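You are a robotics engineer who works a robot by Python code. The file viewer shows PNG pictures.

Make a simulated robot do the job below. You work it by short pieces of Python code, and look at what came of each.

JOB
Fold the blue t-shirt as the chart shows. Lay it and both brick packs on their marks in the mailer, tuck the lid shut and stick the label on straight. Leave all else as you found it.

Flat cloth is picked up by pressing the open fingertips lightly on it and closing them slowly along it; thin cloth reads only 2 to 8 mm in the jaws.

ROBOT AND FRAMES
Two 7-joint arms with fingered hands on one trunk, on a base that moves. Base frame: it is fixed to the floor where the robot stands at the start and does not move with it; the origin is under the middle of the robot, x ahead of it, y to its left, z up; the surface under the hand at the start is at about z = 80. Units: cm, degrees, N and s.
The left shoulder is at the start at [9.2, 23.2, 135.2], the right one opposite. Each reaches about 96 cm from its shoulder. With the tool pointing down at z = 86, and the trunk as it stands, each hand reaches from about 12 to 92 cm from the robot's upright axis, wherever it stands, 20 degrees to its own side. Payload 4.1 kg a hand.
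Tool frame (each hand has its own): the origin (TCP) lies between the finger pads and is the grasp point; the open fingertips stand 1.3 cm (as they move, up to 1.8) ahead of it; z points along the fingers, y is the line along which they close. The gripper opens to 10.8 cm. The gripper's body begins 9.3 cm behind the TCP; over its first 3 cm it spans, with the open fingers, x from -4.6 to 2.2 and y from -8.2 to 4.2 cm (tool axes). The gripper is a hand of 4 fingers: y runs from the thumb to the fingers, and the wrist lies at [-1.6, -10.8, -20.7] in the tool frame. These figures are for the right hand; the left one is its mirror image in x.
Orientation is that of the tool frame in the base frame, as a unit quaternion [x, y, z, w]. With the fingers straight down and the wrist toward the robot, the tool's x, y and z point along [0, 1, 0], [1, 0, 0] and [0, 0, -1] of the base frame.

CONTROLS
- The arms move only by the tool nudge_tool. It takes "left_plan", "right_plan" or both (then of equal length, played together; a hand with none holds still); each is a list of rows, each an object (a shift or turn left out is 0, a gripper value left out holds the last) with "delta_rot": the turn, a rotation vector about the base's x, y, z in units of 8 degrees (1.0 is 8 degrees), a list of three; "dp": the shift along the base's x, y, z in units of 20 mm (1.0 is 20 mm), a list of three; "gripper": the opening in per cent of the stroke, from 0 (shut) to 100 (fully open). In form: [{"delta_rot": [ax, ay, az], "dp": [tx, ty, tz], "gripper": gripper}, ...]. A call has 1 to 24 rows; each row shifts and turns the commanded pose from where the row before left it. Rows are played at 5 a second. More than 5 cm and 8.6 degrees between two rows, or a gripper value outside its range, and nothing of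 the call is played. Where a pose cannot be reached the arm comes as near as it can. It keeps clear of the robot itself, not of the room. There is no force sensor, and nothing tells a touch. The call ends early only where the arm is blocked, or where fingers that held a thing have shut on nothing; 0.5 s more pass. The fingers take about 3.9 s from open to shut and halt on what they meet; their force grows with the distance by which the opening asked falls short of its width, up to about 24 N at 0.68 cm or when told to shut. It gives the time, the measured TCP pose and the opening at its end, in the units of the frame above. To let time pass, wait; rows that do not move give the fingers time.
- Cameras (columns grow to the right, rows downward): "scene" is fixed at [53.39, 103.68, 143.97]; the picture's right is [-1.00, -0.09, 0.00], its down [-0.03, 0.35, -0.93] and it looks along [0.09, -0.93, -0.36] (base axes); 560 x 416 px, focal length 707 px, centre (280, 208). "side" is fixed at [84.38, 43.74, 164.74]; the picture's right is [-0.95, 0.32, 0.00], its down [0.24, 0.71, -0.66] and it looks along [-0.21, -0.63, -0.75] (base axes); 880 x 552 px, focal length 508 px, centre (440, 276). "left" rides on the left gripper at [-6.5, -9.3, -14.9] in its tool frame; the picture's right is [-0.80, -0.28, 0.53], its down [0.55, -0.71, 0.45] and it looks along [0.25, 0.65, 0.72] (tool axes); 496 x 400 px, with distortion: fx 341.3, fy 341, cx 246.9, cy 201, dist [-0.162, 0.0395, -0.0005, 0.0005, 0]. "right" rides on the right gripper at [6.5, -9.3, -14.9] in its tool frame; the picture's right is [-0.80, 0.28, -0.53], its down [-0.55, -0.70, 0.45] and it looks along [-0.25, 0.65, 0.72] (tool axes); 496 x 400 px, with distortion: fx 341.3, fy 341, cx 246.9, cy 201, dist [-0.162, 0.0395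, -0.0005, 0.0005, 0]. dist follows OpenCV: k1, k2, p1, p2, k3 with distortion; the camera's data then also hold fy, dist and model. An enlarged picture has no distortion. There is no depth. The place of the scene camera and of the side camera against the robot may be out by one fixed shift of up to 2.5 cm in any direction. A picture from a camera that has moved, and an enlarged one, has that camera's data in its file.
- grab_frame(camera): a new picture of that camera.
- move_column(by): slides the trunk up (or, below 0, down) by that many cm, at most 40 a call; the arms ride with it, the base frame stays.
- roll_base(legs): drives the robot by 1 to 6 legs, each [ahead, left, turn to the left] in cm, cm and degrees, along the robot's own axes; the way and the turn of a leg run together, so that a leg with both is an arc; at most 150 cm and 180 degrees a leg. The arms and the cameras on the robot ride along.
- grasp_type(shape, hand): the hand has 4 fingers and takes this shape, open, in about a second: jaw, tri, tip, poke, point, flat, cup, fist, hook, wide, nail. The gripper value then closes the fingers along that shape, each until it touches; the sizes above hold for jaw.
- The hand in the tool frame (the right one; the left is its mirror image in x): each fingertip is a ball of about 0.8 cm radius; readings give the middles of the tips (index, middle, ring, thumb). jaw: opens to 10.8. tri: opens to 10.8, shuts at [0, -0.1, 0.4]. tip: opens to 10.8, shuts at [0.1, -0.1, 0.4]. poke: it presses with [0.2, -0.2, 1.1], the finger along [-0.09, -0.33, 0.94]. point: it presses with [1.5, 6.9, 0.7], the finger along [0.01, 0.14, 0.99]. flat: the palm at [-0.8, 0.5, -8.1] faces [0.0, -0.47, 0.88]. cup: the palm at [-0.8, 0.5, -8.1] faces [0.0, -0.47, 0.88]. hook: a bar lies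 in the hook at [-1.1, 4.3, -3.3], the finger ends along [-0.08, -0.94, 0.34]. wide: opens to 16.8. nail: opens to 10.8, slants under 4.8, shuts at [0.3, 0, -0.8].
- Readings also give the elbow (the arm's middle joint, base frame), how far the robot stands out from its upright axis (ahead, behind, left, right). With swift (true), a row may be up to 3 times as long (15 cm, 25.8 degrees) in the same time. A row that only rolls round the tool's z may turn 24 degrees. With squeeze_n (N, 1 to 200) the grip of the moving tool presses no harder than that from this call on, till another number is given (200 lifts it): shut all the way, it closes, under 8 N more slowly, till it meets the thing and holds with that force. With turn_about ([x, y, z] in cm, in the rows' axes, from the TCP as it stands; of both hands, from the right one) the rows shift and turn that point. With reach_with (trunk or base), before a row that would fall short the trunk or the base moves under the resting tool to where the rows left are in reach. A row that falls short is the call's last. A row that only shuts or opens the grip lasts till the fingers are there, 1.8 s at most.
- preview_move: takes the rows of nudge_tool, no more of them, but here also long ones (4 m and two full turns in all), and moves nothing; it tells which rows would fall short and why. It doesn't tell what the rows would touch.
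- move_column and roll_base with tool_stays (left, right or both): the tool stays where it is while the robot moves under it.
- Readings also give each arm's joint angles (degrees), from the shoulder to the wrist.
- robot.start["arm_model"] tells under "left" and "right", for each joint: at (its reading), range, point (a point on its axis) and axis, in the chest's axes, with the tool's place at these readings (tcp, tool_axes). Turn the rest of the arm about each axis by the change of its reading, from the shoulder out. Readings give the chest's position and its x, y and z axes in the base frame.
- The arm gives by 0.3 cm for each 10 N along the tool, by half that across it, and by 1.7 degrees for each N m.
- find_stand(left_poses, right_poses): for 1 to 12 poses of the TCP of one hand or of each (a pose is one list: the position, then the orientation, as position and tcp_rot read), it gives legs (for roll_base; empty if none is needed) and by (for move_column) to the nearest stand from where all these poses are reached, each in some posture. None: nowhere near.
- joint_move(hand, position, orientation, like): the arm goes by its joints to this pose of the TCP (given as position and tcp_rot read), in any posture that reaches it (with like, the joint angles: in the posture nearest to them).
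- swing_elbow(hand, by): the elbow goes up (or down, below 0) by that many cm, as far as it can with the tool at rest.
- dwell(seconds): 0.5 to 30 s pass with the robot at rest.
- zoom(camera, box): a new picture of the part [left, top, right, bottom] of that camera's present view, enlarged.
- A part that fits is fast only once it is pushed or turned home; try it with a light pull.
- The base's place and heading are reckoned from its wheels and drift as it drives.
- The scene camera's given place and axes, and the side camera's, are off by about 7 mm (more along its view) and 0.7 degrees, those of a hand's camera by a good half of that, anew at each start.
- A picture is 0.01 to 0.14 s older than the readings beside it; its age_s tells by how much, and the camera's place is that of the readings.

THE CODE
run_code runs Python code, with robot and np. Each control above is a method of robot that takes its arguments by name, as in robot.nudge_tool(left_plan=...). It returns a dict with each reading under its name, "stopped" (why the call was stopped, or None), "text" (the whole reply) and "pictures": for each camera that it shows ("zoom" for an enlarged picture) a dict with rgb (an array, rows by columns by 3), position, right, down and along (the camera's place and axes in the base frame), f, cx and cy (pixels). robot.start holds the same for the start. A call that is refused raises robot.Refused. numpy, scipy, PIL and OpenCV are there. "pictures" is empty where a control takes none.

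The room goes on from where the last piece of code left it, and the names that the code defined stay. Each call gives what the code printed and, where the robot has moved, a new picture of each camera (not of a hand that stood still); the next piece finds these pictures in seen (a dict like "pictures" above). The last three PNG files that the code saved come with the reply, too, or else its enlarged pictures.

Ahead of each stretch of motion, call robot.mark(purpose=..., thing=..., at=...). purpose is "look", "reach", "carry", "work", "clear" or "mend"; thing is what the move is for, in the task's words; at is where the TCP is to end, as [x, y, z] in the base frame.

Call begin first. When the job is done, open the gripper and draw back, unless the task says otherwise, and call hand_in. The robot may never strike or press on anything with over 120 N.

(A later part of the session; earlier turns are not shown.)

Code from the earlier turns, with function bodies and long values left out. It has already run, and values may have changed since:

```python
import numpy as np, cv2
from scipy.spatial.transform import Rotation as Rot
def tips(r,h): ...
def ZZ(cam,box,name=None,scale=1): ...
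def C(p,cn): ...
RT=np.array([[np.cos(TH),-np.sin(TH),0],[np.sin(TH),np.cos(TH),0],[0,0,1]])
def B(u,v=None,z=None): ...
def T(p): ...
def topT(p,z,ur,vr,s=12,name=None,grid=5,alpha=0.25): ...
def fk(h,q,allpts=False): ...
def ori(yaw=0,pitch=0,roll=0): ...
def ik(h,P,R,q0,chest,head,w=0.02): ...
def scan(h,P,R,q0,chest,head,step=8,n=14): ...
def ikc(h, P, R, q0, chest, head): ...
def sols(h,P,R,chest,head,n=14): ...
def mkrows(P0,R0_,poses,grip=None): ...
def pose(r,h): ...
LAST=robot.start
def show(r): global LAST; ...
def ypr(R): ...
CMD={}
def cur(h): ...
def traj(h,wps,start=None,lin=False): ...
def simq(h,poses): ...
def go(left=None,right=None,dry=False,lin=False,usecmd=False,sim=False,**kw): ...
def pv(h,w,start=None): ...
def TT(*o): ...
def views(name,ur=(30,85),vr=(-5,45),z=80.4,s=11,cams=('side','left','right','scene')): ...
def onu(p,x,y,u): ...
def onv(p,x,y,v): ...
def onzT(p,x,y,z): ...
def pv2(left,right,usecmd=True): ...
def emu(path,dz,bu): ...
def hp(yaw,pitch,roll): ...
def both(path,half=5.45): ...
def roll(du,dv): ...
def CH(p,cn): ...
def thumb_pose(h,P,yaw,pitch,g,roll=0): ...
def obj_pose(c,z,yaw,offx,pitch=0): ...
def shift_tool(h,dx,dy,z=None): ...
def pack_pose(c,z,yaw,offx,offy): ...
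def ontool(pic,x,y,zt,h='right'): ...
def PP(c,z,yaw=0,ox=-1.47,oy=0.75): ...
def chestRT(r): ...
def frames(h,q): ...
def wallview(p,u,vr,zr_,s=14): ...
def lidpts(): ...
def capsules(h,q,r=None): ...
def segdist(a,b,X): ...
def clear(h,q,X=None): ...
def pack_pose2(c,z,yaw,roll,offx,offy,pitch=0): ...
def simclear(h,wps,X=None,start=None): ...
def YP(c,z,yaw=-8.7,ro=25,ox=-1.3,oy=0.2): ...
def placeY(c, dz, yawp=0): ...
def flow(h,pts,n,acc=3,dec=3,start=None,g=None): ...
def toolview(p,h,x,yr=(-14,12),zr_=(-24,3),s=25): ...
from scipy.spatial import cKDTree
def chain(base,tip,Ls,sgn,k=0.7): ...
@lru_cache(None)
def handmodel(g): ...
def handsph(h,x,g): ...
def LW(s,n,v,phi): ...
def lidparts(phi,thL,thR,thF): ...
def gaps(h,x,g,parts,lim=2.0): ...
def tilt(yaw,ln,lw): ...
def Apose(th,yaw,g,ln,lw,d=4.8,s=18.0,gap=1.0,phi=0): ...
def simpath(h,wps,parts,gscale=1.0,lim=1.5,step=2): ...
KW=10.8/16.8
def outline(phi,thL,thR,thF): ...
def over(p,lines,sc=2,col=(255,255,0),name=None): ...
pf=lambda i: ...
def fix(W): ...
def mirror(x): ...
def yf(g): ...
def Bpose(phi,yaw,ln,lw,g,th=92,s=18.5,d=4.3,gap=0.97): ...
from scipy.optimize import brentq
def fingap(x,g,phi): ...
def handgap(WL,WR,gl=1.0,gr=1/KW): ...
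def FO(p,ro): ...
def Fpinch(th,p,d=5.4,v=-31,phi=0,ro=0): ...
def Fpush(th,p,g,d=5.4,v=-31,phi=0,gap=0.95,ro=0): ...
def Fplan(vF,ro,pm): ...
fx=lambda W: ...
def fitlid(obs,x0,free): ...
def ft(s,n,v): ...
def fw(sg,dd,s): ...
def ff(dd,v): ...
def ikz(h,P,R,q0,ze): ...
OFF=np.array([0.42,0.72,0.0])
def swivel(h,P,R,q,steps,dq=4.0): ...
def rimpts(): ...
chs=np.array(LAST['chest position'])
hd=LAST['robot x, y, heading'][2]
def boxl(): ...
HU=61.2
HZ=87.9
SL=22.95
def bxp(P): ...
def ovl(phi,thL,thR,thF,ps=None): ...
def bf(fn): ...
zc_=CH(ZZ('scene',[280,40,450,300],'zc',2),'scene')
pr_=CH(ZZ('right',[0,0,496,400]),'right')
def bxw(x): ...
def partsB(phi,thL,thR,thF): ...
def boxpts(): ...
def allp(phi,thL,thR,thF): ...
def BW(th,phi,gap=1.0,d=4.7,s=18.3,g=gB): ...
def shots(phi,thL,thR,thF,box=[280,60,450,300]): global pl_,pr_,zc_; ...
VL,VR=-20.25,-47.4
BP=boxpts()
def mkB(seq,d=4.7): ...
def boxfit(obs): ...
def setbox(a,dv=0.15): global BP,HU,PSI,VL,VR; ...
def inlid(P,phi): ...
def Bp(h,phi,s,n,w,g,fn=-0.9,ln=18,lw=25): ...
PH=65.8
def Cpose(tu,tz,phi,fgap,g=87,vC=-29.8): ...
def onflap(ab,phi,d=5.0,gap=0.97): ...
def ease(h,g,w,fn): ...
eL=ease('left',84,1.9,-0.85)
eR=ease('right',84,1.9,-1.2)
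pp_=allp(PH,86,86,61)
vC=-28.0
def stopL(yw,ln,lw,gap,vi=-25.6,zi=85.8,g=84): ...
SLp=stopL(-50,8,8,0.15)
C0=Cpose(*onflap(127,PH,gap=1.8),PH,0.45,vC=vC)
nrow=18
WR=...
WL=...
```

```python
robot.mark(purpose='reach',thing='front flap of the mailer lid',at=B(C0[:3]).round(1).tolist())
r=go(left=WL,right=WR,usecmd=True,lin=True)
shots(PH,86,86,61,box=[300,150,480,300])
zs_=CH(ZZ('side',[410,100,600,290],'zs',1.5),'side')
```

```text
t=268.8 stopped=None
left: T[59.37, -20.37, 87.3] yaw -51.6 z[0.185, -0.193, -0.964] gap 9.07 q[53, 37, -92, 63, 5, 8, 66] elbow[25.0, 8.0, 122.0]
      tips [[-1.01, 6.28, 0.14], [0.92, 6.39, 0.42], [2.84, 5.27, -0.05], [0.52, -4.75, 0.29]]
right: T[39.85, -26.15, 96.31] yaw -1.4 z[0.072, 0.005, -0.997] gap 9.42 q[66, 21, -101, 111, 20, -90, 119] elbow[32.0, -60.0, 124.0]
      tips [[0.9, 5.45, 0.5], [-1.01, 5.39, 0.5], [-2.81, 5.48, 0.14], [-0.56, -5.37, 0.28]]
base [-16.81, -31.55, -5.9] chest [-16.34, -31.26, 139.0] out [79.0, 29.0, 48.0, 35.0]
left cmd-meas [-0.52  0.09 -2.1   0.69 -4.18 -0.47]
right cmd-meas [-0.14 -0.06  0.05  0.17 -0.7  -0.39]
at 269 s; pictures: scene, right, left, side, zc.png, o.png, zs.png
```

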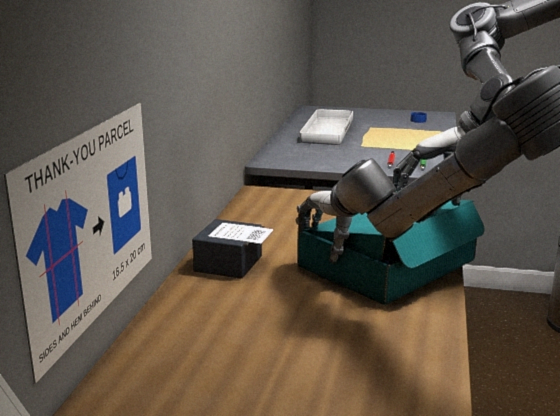

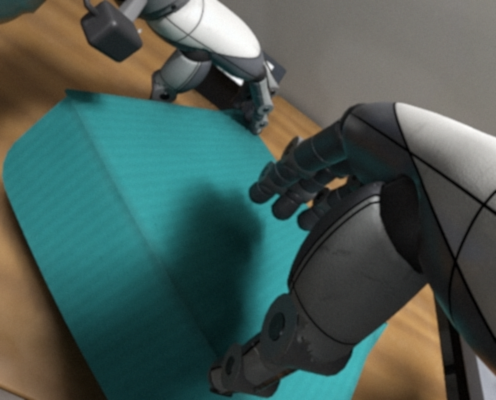

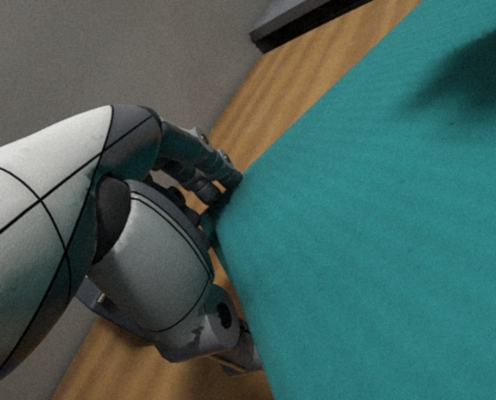

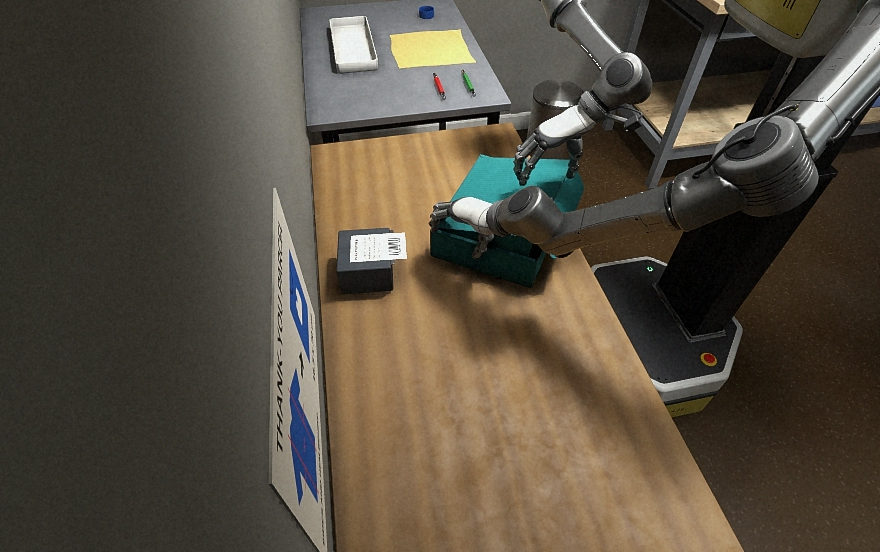

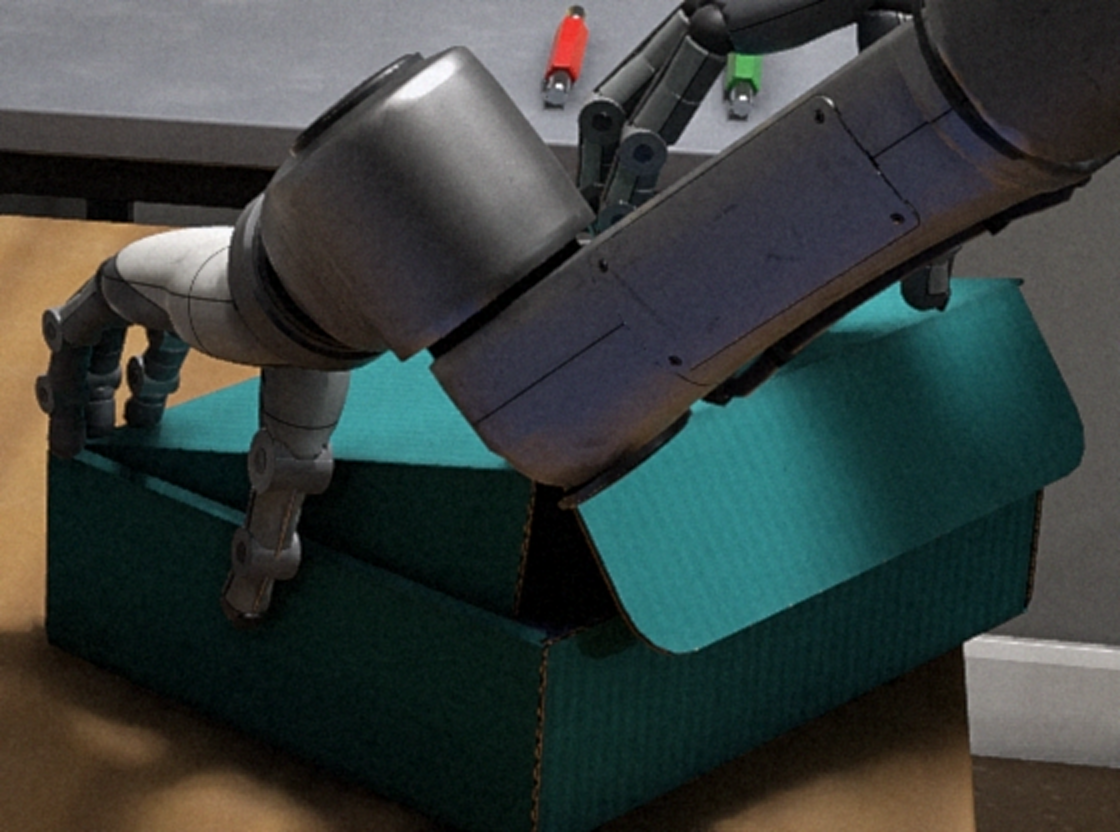

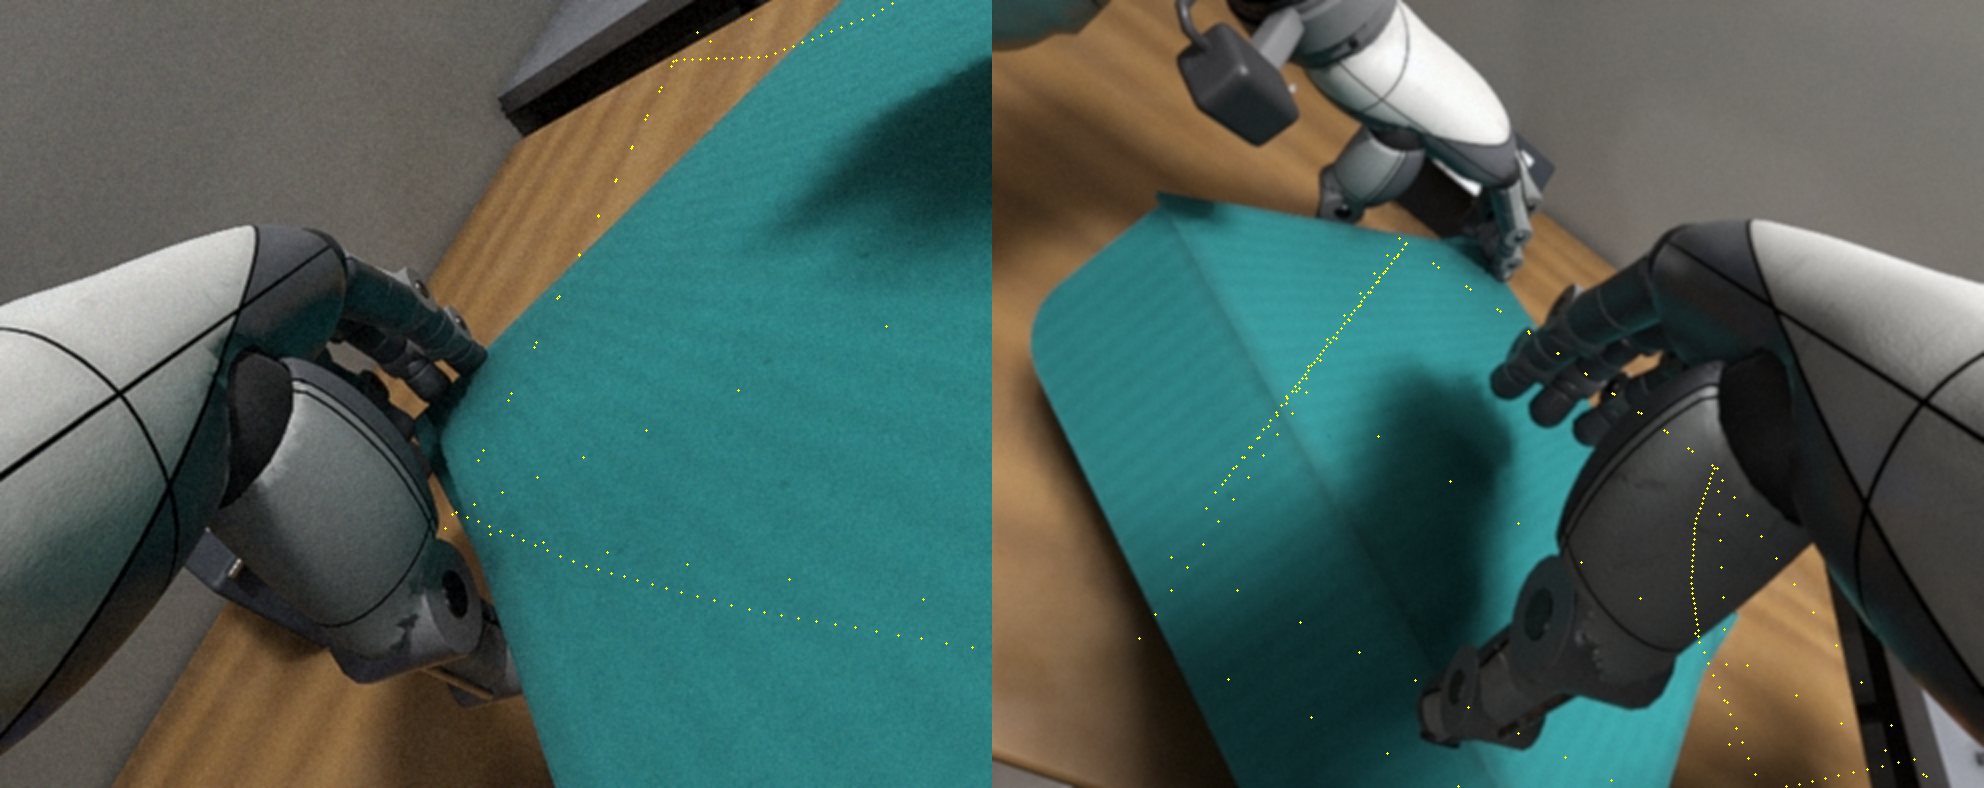

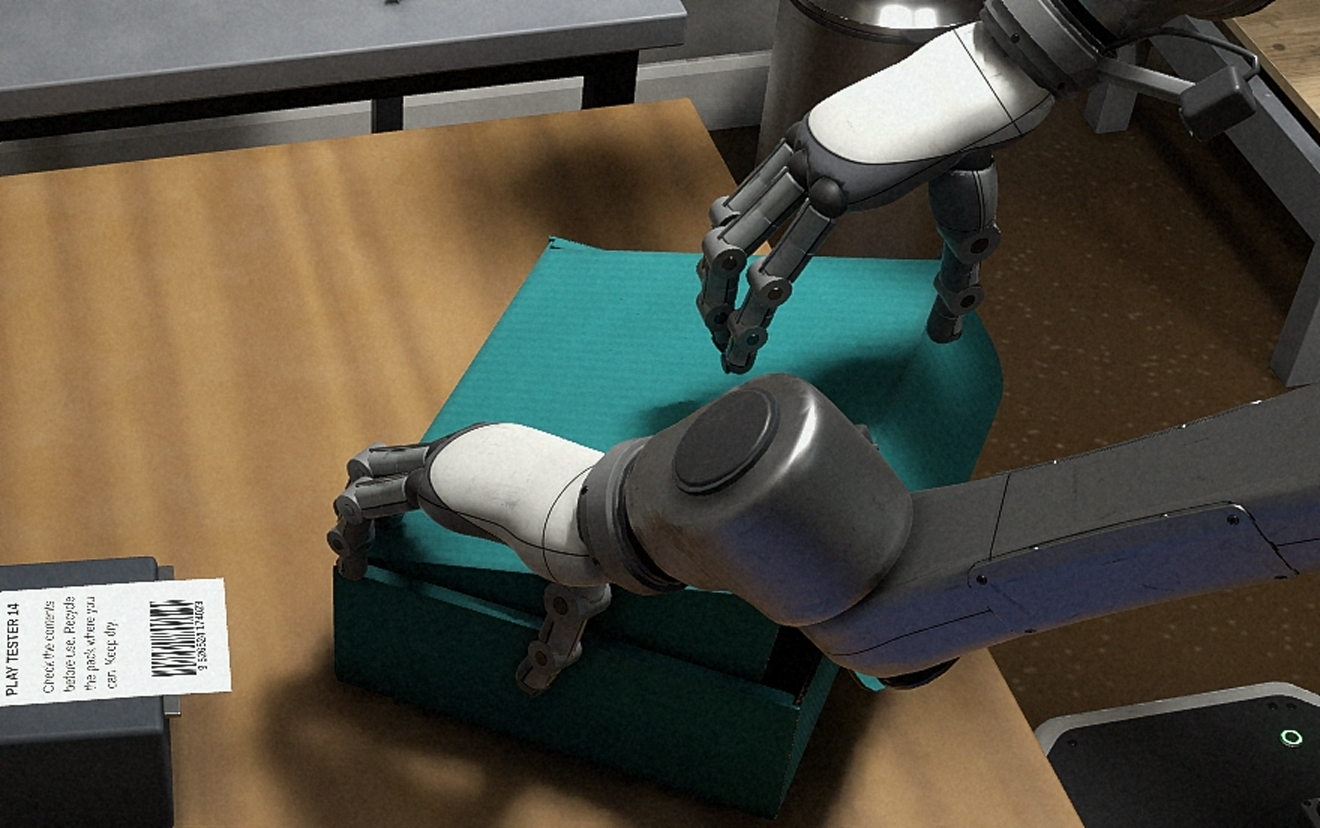

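```python
zc2=CH(ZZ('scene',[285,170,495,320],'zc',2),'scene')
PSI=-30
bxf=boxfit([(zs_,335/1.5,566/1.5,'LBt'),(zs_,335/1.5,679/1.5,'LBb'),(zs_,799/1.5,710/1.5,'LFt'),(zs_,777/1.5,819/1.5,'LFb'),(zs_,551/1.5,237/1.5,'RBt'),(zc_,47/2,638/2,'LBb'),(zc_,545/2,644/2,'LFt')]); print(bxf)
for h in('left','right'): print(h,[(T(t)-OFF).round(2).tolist() for t in tips(LAST,h)])
zs2=CH(ZZ('side',[410,135,610,300],'zs',1.5),'side')
```

```text
(array([ 56.46, -36.68, -35.41]), np.float64(0.16))
left [[61.95, -26.5, 88.81], [63.57, -25.43, 88.62], [64.31, -23.29, 88.82], [56.57, -17.23, 85.77]]
right [[44.92, -26.1, 96.21], [44.81, -28.01, 96.19], [44.83, -29.81, 96.54], [34.08, -27.3, 95.64]]
at 269 s; pictures: zc.png, zs.png
```

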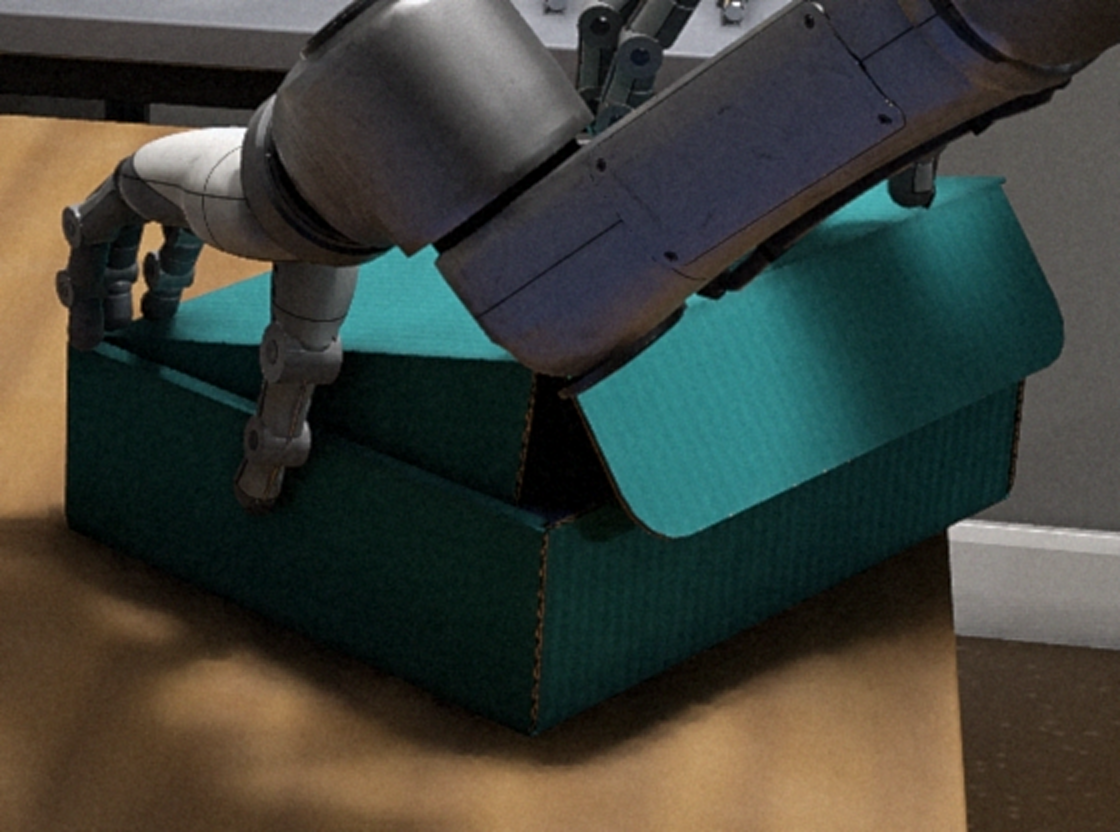

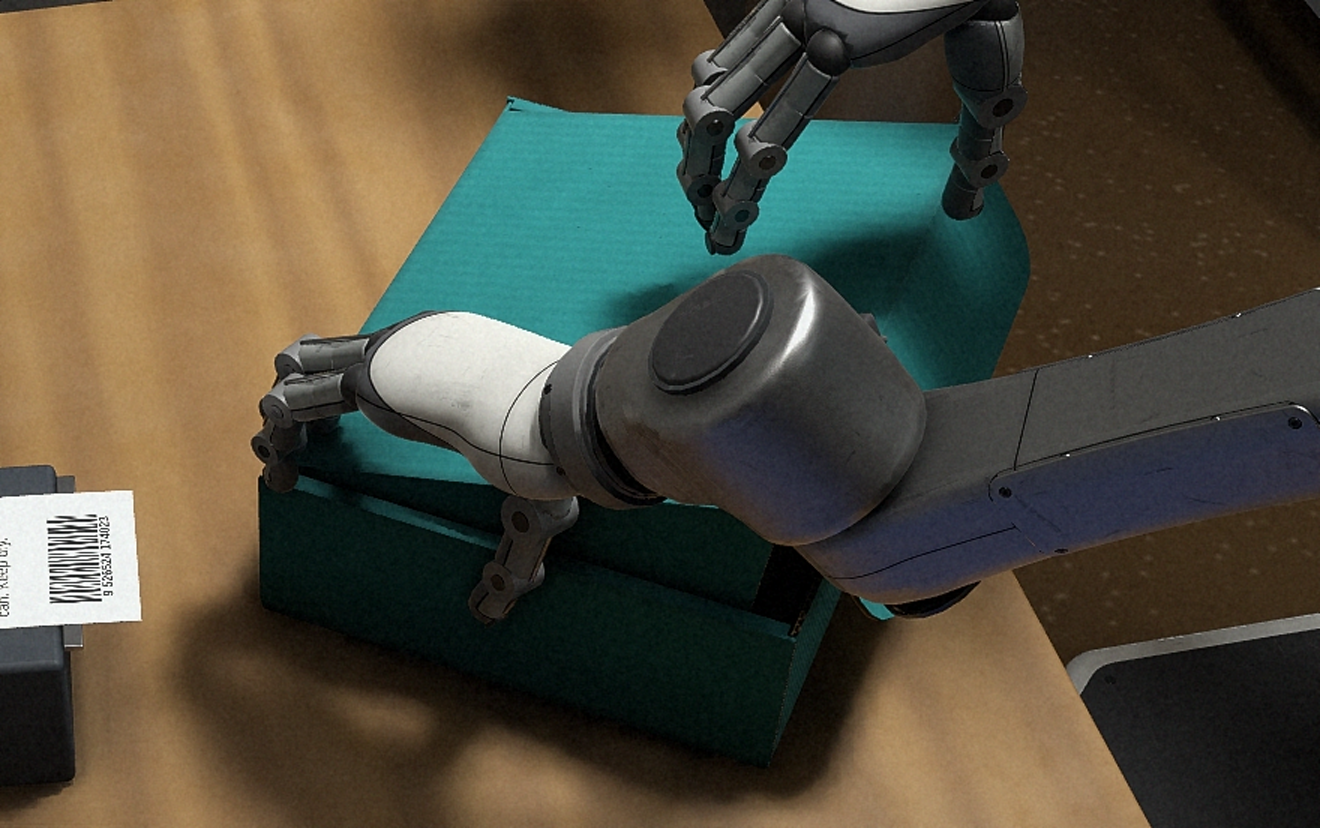

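```python
setbox(bxf[0],dv=0.0)
obs=[(zc2,1005/2,180/2,bf(ft(SL+0.35,-0.15,VR))),(zc2,562/2,395/2,bf(ft(SL+0.35,-0.15,VL))),(pr_,(1158-992)/2,192/2,bf(ft(SL+0.35,-0.15,VL))),(zc2,668/2,537/2,bf(ff(7.0,VL-0.9))),(zc2,1060/2,355/2,bf(ff(7.0,VR+0.9))),(pr_,(1032-992)/2,330/2,bf(ff(6.8,VL-0.9)))]
d,e=fitlid(obs,dict(phi=72,thL=86,thR=86,thF=62,du=0,dv=0),['phi','thF']); print(d,e)
for h in('left','right'): print(h,'s,n,v',[inlid(T(t)-OFF,d['phi']).round(2).tolist() for t in tips(LAST,h)],VL,VR)
print(gaps('right',cur('right'),87,allp(d['phi'],86,86,d['thF']),3))
ovl(d['phi'],86,86,d['thF'],ps=(pr_,)); over(zc2,[bxp(a) for a in outline(d['phi'],86,86,d['thF'])+boxl()],name='oc')
zz=ZZ('scene',[440,190,500,270],'zz',2)
```

```text
{'phi': 76.64, 'thL': 86.0, 'thR': 86.0, 'thF': 63.8, 'du': 0.0, 'dv': 0.0} [0.07 0.17 0.09 0.94 0.22 0.57 0.2  0.35 0.51 0.03 0.11 0.11]
left s,n,v [[1.6, -0.56, -25.2], [0.87, -0.53, -23.39], [1.54, -0.58, -21.22], [10.39, 4.66, -20.77]] -23.11 -50.25
right s,n,v [[17.04, -4.49, -34.74], [16.04, -4.71, -36.36], [15.09, -5.3, -37.82], [24.83, -2.06, -42.0]] -23.11 -50.25
{'thumb-flap': 1.8, 'thumb-panel': 1.9}
at 269 s; pictures: o.png, oc.png, zz.png
```

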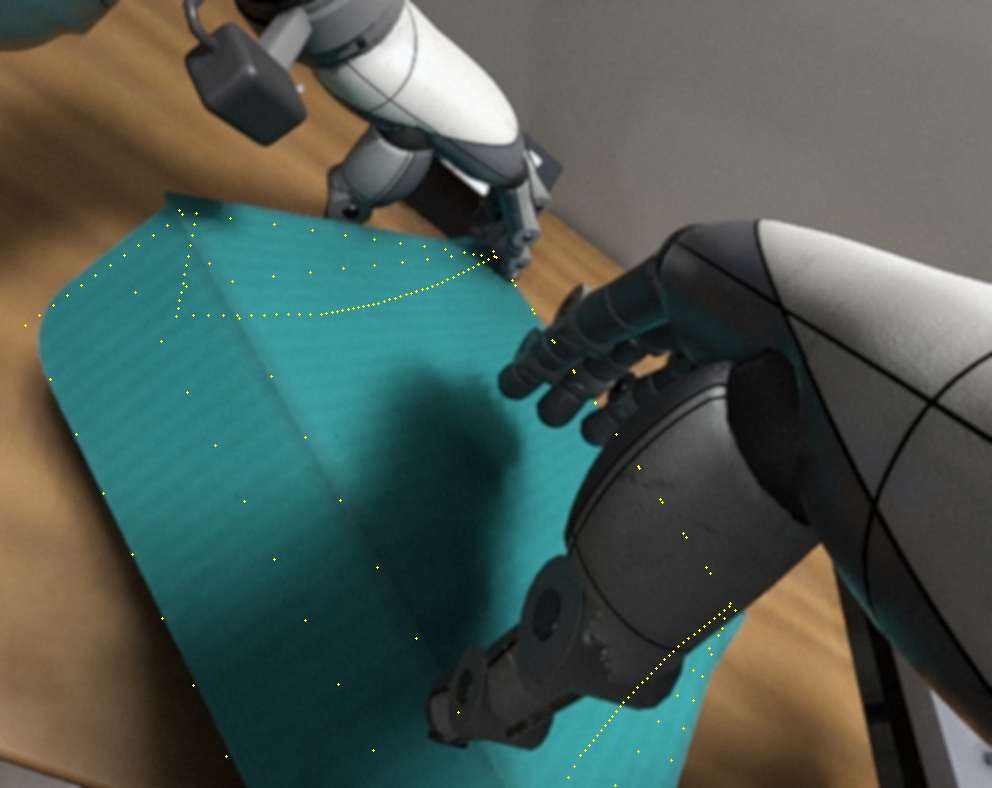

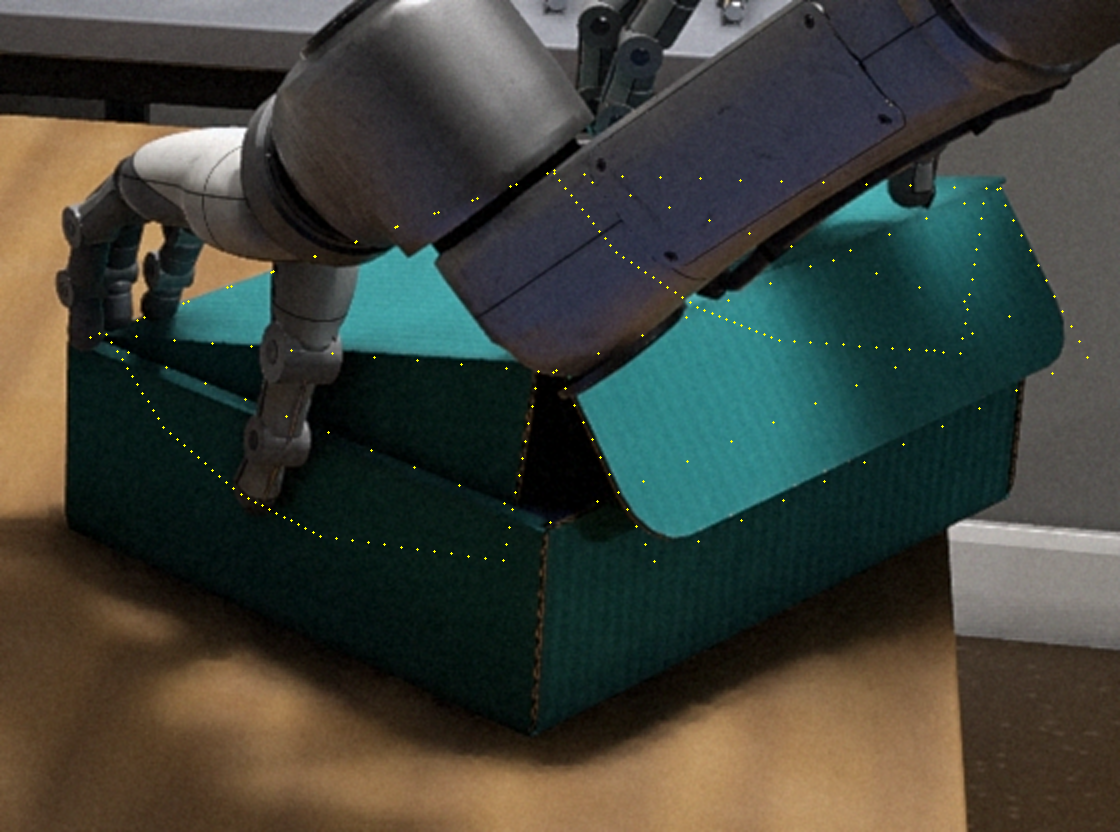

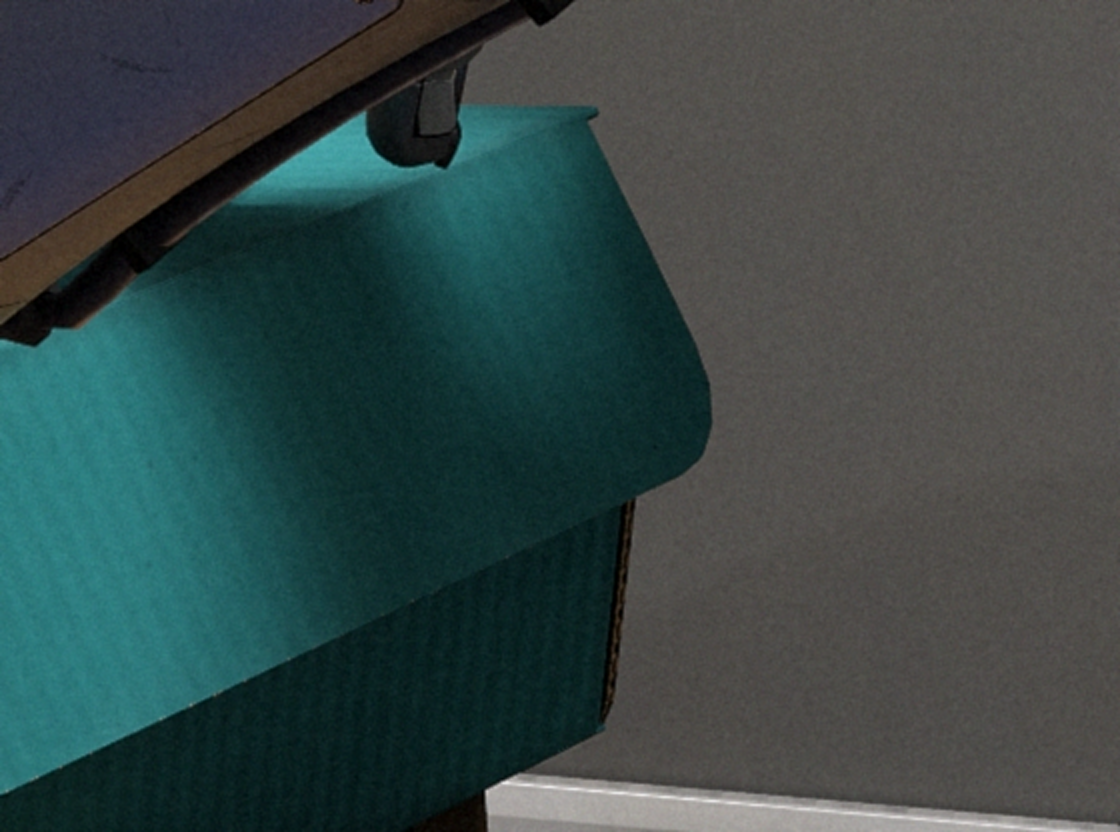

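```python
P0=np.array([HU,(VL+VR)/2]); psi0=PSI; P1=np.array([59.8,-34.0]); psi1=0.5
dpsi=np.radians(psi1-psi0); R2=np.array([[np.cos(dpsi),-np.sin(dpsi)],[np.sin(dpsi),np.cos(dpsi)]])
cen=np.linalg.solve(np.eye(2)-R2,P1-R2@P0); print('centre of turn',cen.round(2))
def turnwp(x,a,dz=0):
    x=np.array(x,float); Rz=Rot.from_euler('z',a,degrees=True); c3=np.r_[cen,0]+OFF
    x[:3]=Rz.apply(x[:3]-c3)+c3; x[2]+=dz; x[3]+=a; return list(x)
xl=np.array(CMD['left']); xr=np.array(CMD['right'])
fr=[0,0,0.03,0.09,0.17,0.27,0.38,0.49,0.6,0.71,0.81,0.9,0.96,1.0]
WL=[(1,turnwp(xl,f_*(psi1-psi0),dz=min(0.55,0.3*(i+1))),None) for i,f_ in enumerate(fr)]
catchR=list(xr+[0,-11.5,0.3,0,0,0])
WR=flow('right',[catchR],8,acc=2,dec=2)+[(1,catchR,None)]*(len(fr)-8)
save=(HU,VL,VR,PSI)
for i in range(1,len(fr),2):
    a=fr[i]*(psi1-psi0); Pn=Rot.from_euler('z',a,degrees=True).apply(np.r_[P0-cen,0])[:2]+cen
    setbox([Pn[0],Pn[1],psi0+a],dv=0); print(i,round(a),gaps('right',WR[i][1],87,partsB(74,86,86,63),2.5))
setbox([P0[0],P0[1],psi0],dv=0)
print(handgap([(1,w[1],84) for w in WL],[(1,w[1],87*KW) for w in WR]))
q=np.array(LAST['left_joint angles'],float); chs=np.array(LAST['chest position'])
for w in WL[1::3]:
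    x=w[1]; q,ep,er,pts=ik('left',B(x[:3]),ori(*x[3:]),q,chs,hd); print(np.round(x,1),q.round(0),round(ep,1))
go(left=WL,right=WR,usecmd=True,lin=True,dry=True)
```

```text
centre of turn [ 53.99 -30.19]
1 0 {'thumb-flap': 0.7, 'thumb-panel': 0.8}
3 3 {'thumb-panel': 0.9, 'thumb-flap': 0.9}
5 10 {'thumb-panel': 1.1, 'thumb-flap': 1.1, 'thumb-wingR': 2.3}
7 18 {'thumb-panel': 0.9, 'thumb-flap': 0.9}
9 25 {'thumb-flap': 1.8, 'thumb-panel': 1.9}
11 32 {}
13 36 {}
[8.3, 9.6, 11.3, 12.9, 14.4, 15.7, 16.3, 16.2, 15.5, 14.8, 14.1, 13.4, 12.9, 12.6]
[ 58.9 -20.3  85.8 -50.5  11.3   0.9] [ 56.  35. -99.  60.   7.   8.  69.] 0.0
[ 57.9 -19.9  85.8 -44.4  11.3   0.9] [ 54.  37. -95.  66.   5.  -2.  71.] 0.0
[ 55.9 -19.4  85.8 -33.   11.3   0.9] [ 48.  39. -88.  76.   0. -17.  77.] 0.0
[ 53.8 -19.3  85.8 -21.5  11.3   0.9] [ 43.  39. -84.  83.  -4. -33.  83.] 0.0
[ 52.6 -19.4  85.8 -14.6  11.3   0.9] [ 41.  38. -82.  86.  -5. -41.  86.] 0.0
left 14 rows, max step 0.7 cm 4.0 deg
right 14 rows, max step 1.92 cm 0.0 deg
PREVIEW: every row is in reach
left fingertips at the last pose, as now bent (base frame): [[55.1, -29.2, 86.9], [55.9, -27.5, 86.8], [55.6, -25.3, 86.9], [45.7, -23.8, 84.6]]
right fingertips at the last pose, as now bent (base frame): [[40.2, -42.4, 96.5], [40.0, -44.2, 96.5], [39.8, -46.0, 96.9], [29.3, -42.2, 95.9]]
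at 269 s; pictures: scene, side
```

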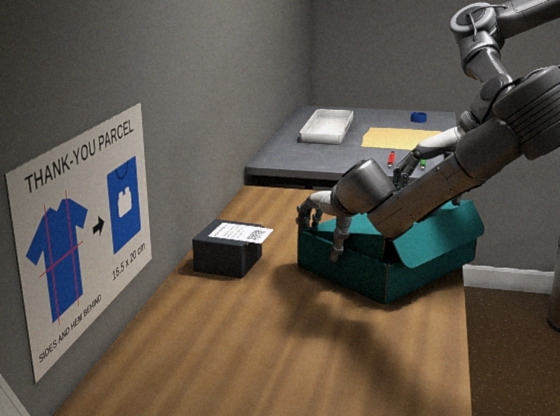

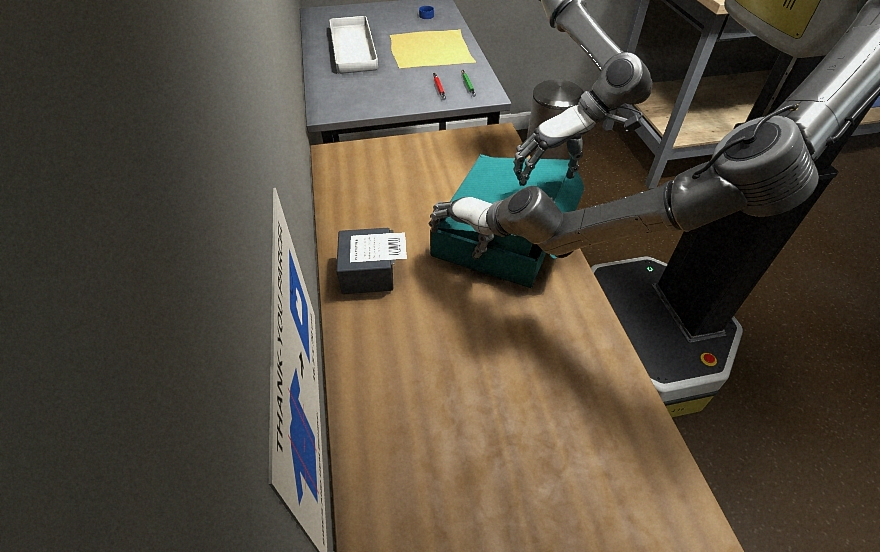

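```python
WL=[(1,turnwp(xl,f_*(psi1-psi0),dz=0.35),None) for i,f_ in enumerate(fr)]
catchR=list(xr+[0,-11.5,1.3,0,0,0])
WR=flow('right',[list(xr+[0,-2.5,1.2,0,0,0]),catchR],8,acc=2,dec=2)+[(1,catchR,None)]*(len(fr)-8)
robot.mark(purpose='mend',thing='mailer',at=B(WL[-1][1][:3]).round(1).tolist())
r=go(left=WL,right=WR,usecmd=True,lin=True)
setbox([59.8,-34.0,-1.0],dv=0)
shots(74,86,86,63,box=[300,150,480,300])
zs_=CH(ZZ('side',[410,100,600,290],'zs',1.5),'side')
```

```text
t=272.9 stopped=None
left: T[53.14, -19.85, 87.22] yaw -15.7 z[0.25, -0.046, -0.967] gap 9.32 q[39, 39, -79, 88, -10, -42, 87] elbow[19.0, 11.0, 116.0]
      tips [[-0.98, 6.67, 0.05], [0.88, 6.56, 0.21], [2.77, 5.24, -0.11], [0.43, -4.8, 0.31]]
right: T[39.88, -37.7, 97.61] yaw -1.4 z[0.07, 0.006, -0.997] gap 9.42 q[64, 39, -103, 123, 13, -86, 118] elbow[30.0, -72.0, 127.0]
      tips [[0.9, 5.45, 0.5], [-1.01, 5.39, 0.5], [-2.81, 5.48, 0.14], [-0.56, -5.37, 0.28]]
base [-16.81, -31.55, -5.9] chest [-16.2, -31.46, 139.1] out [74.0, 29.0, 50.0, 47.0]
left cmd-meas [-0.52  0.42 -1.67  0.68 -3.4  -0.36]
right cmd-meas [-0.18 -0.01  0.05  0.17 -0.62 -0.47]
at 273 s; pictures: scene, right, left, side, zc.png, o.png, zs.png
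```

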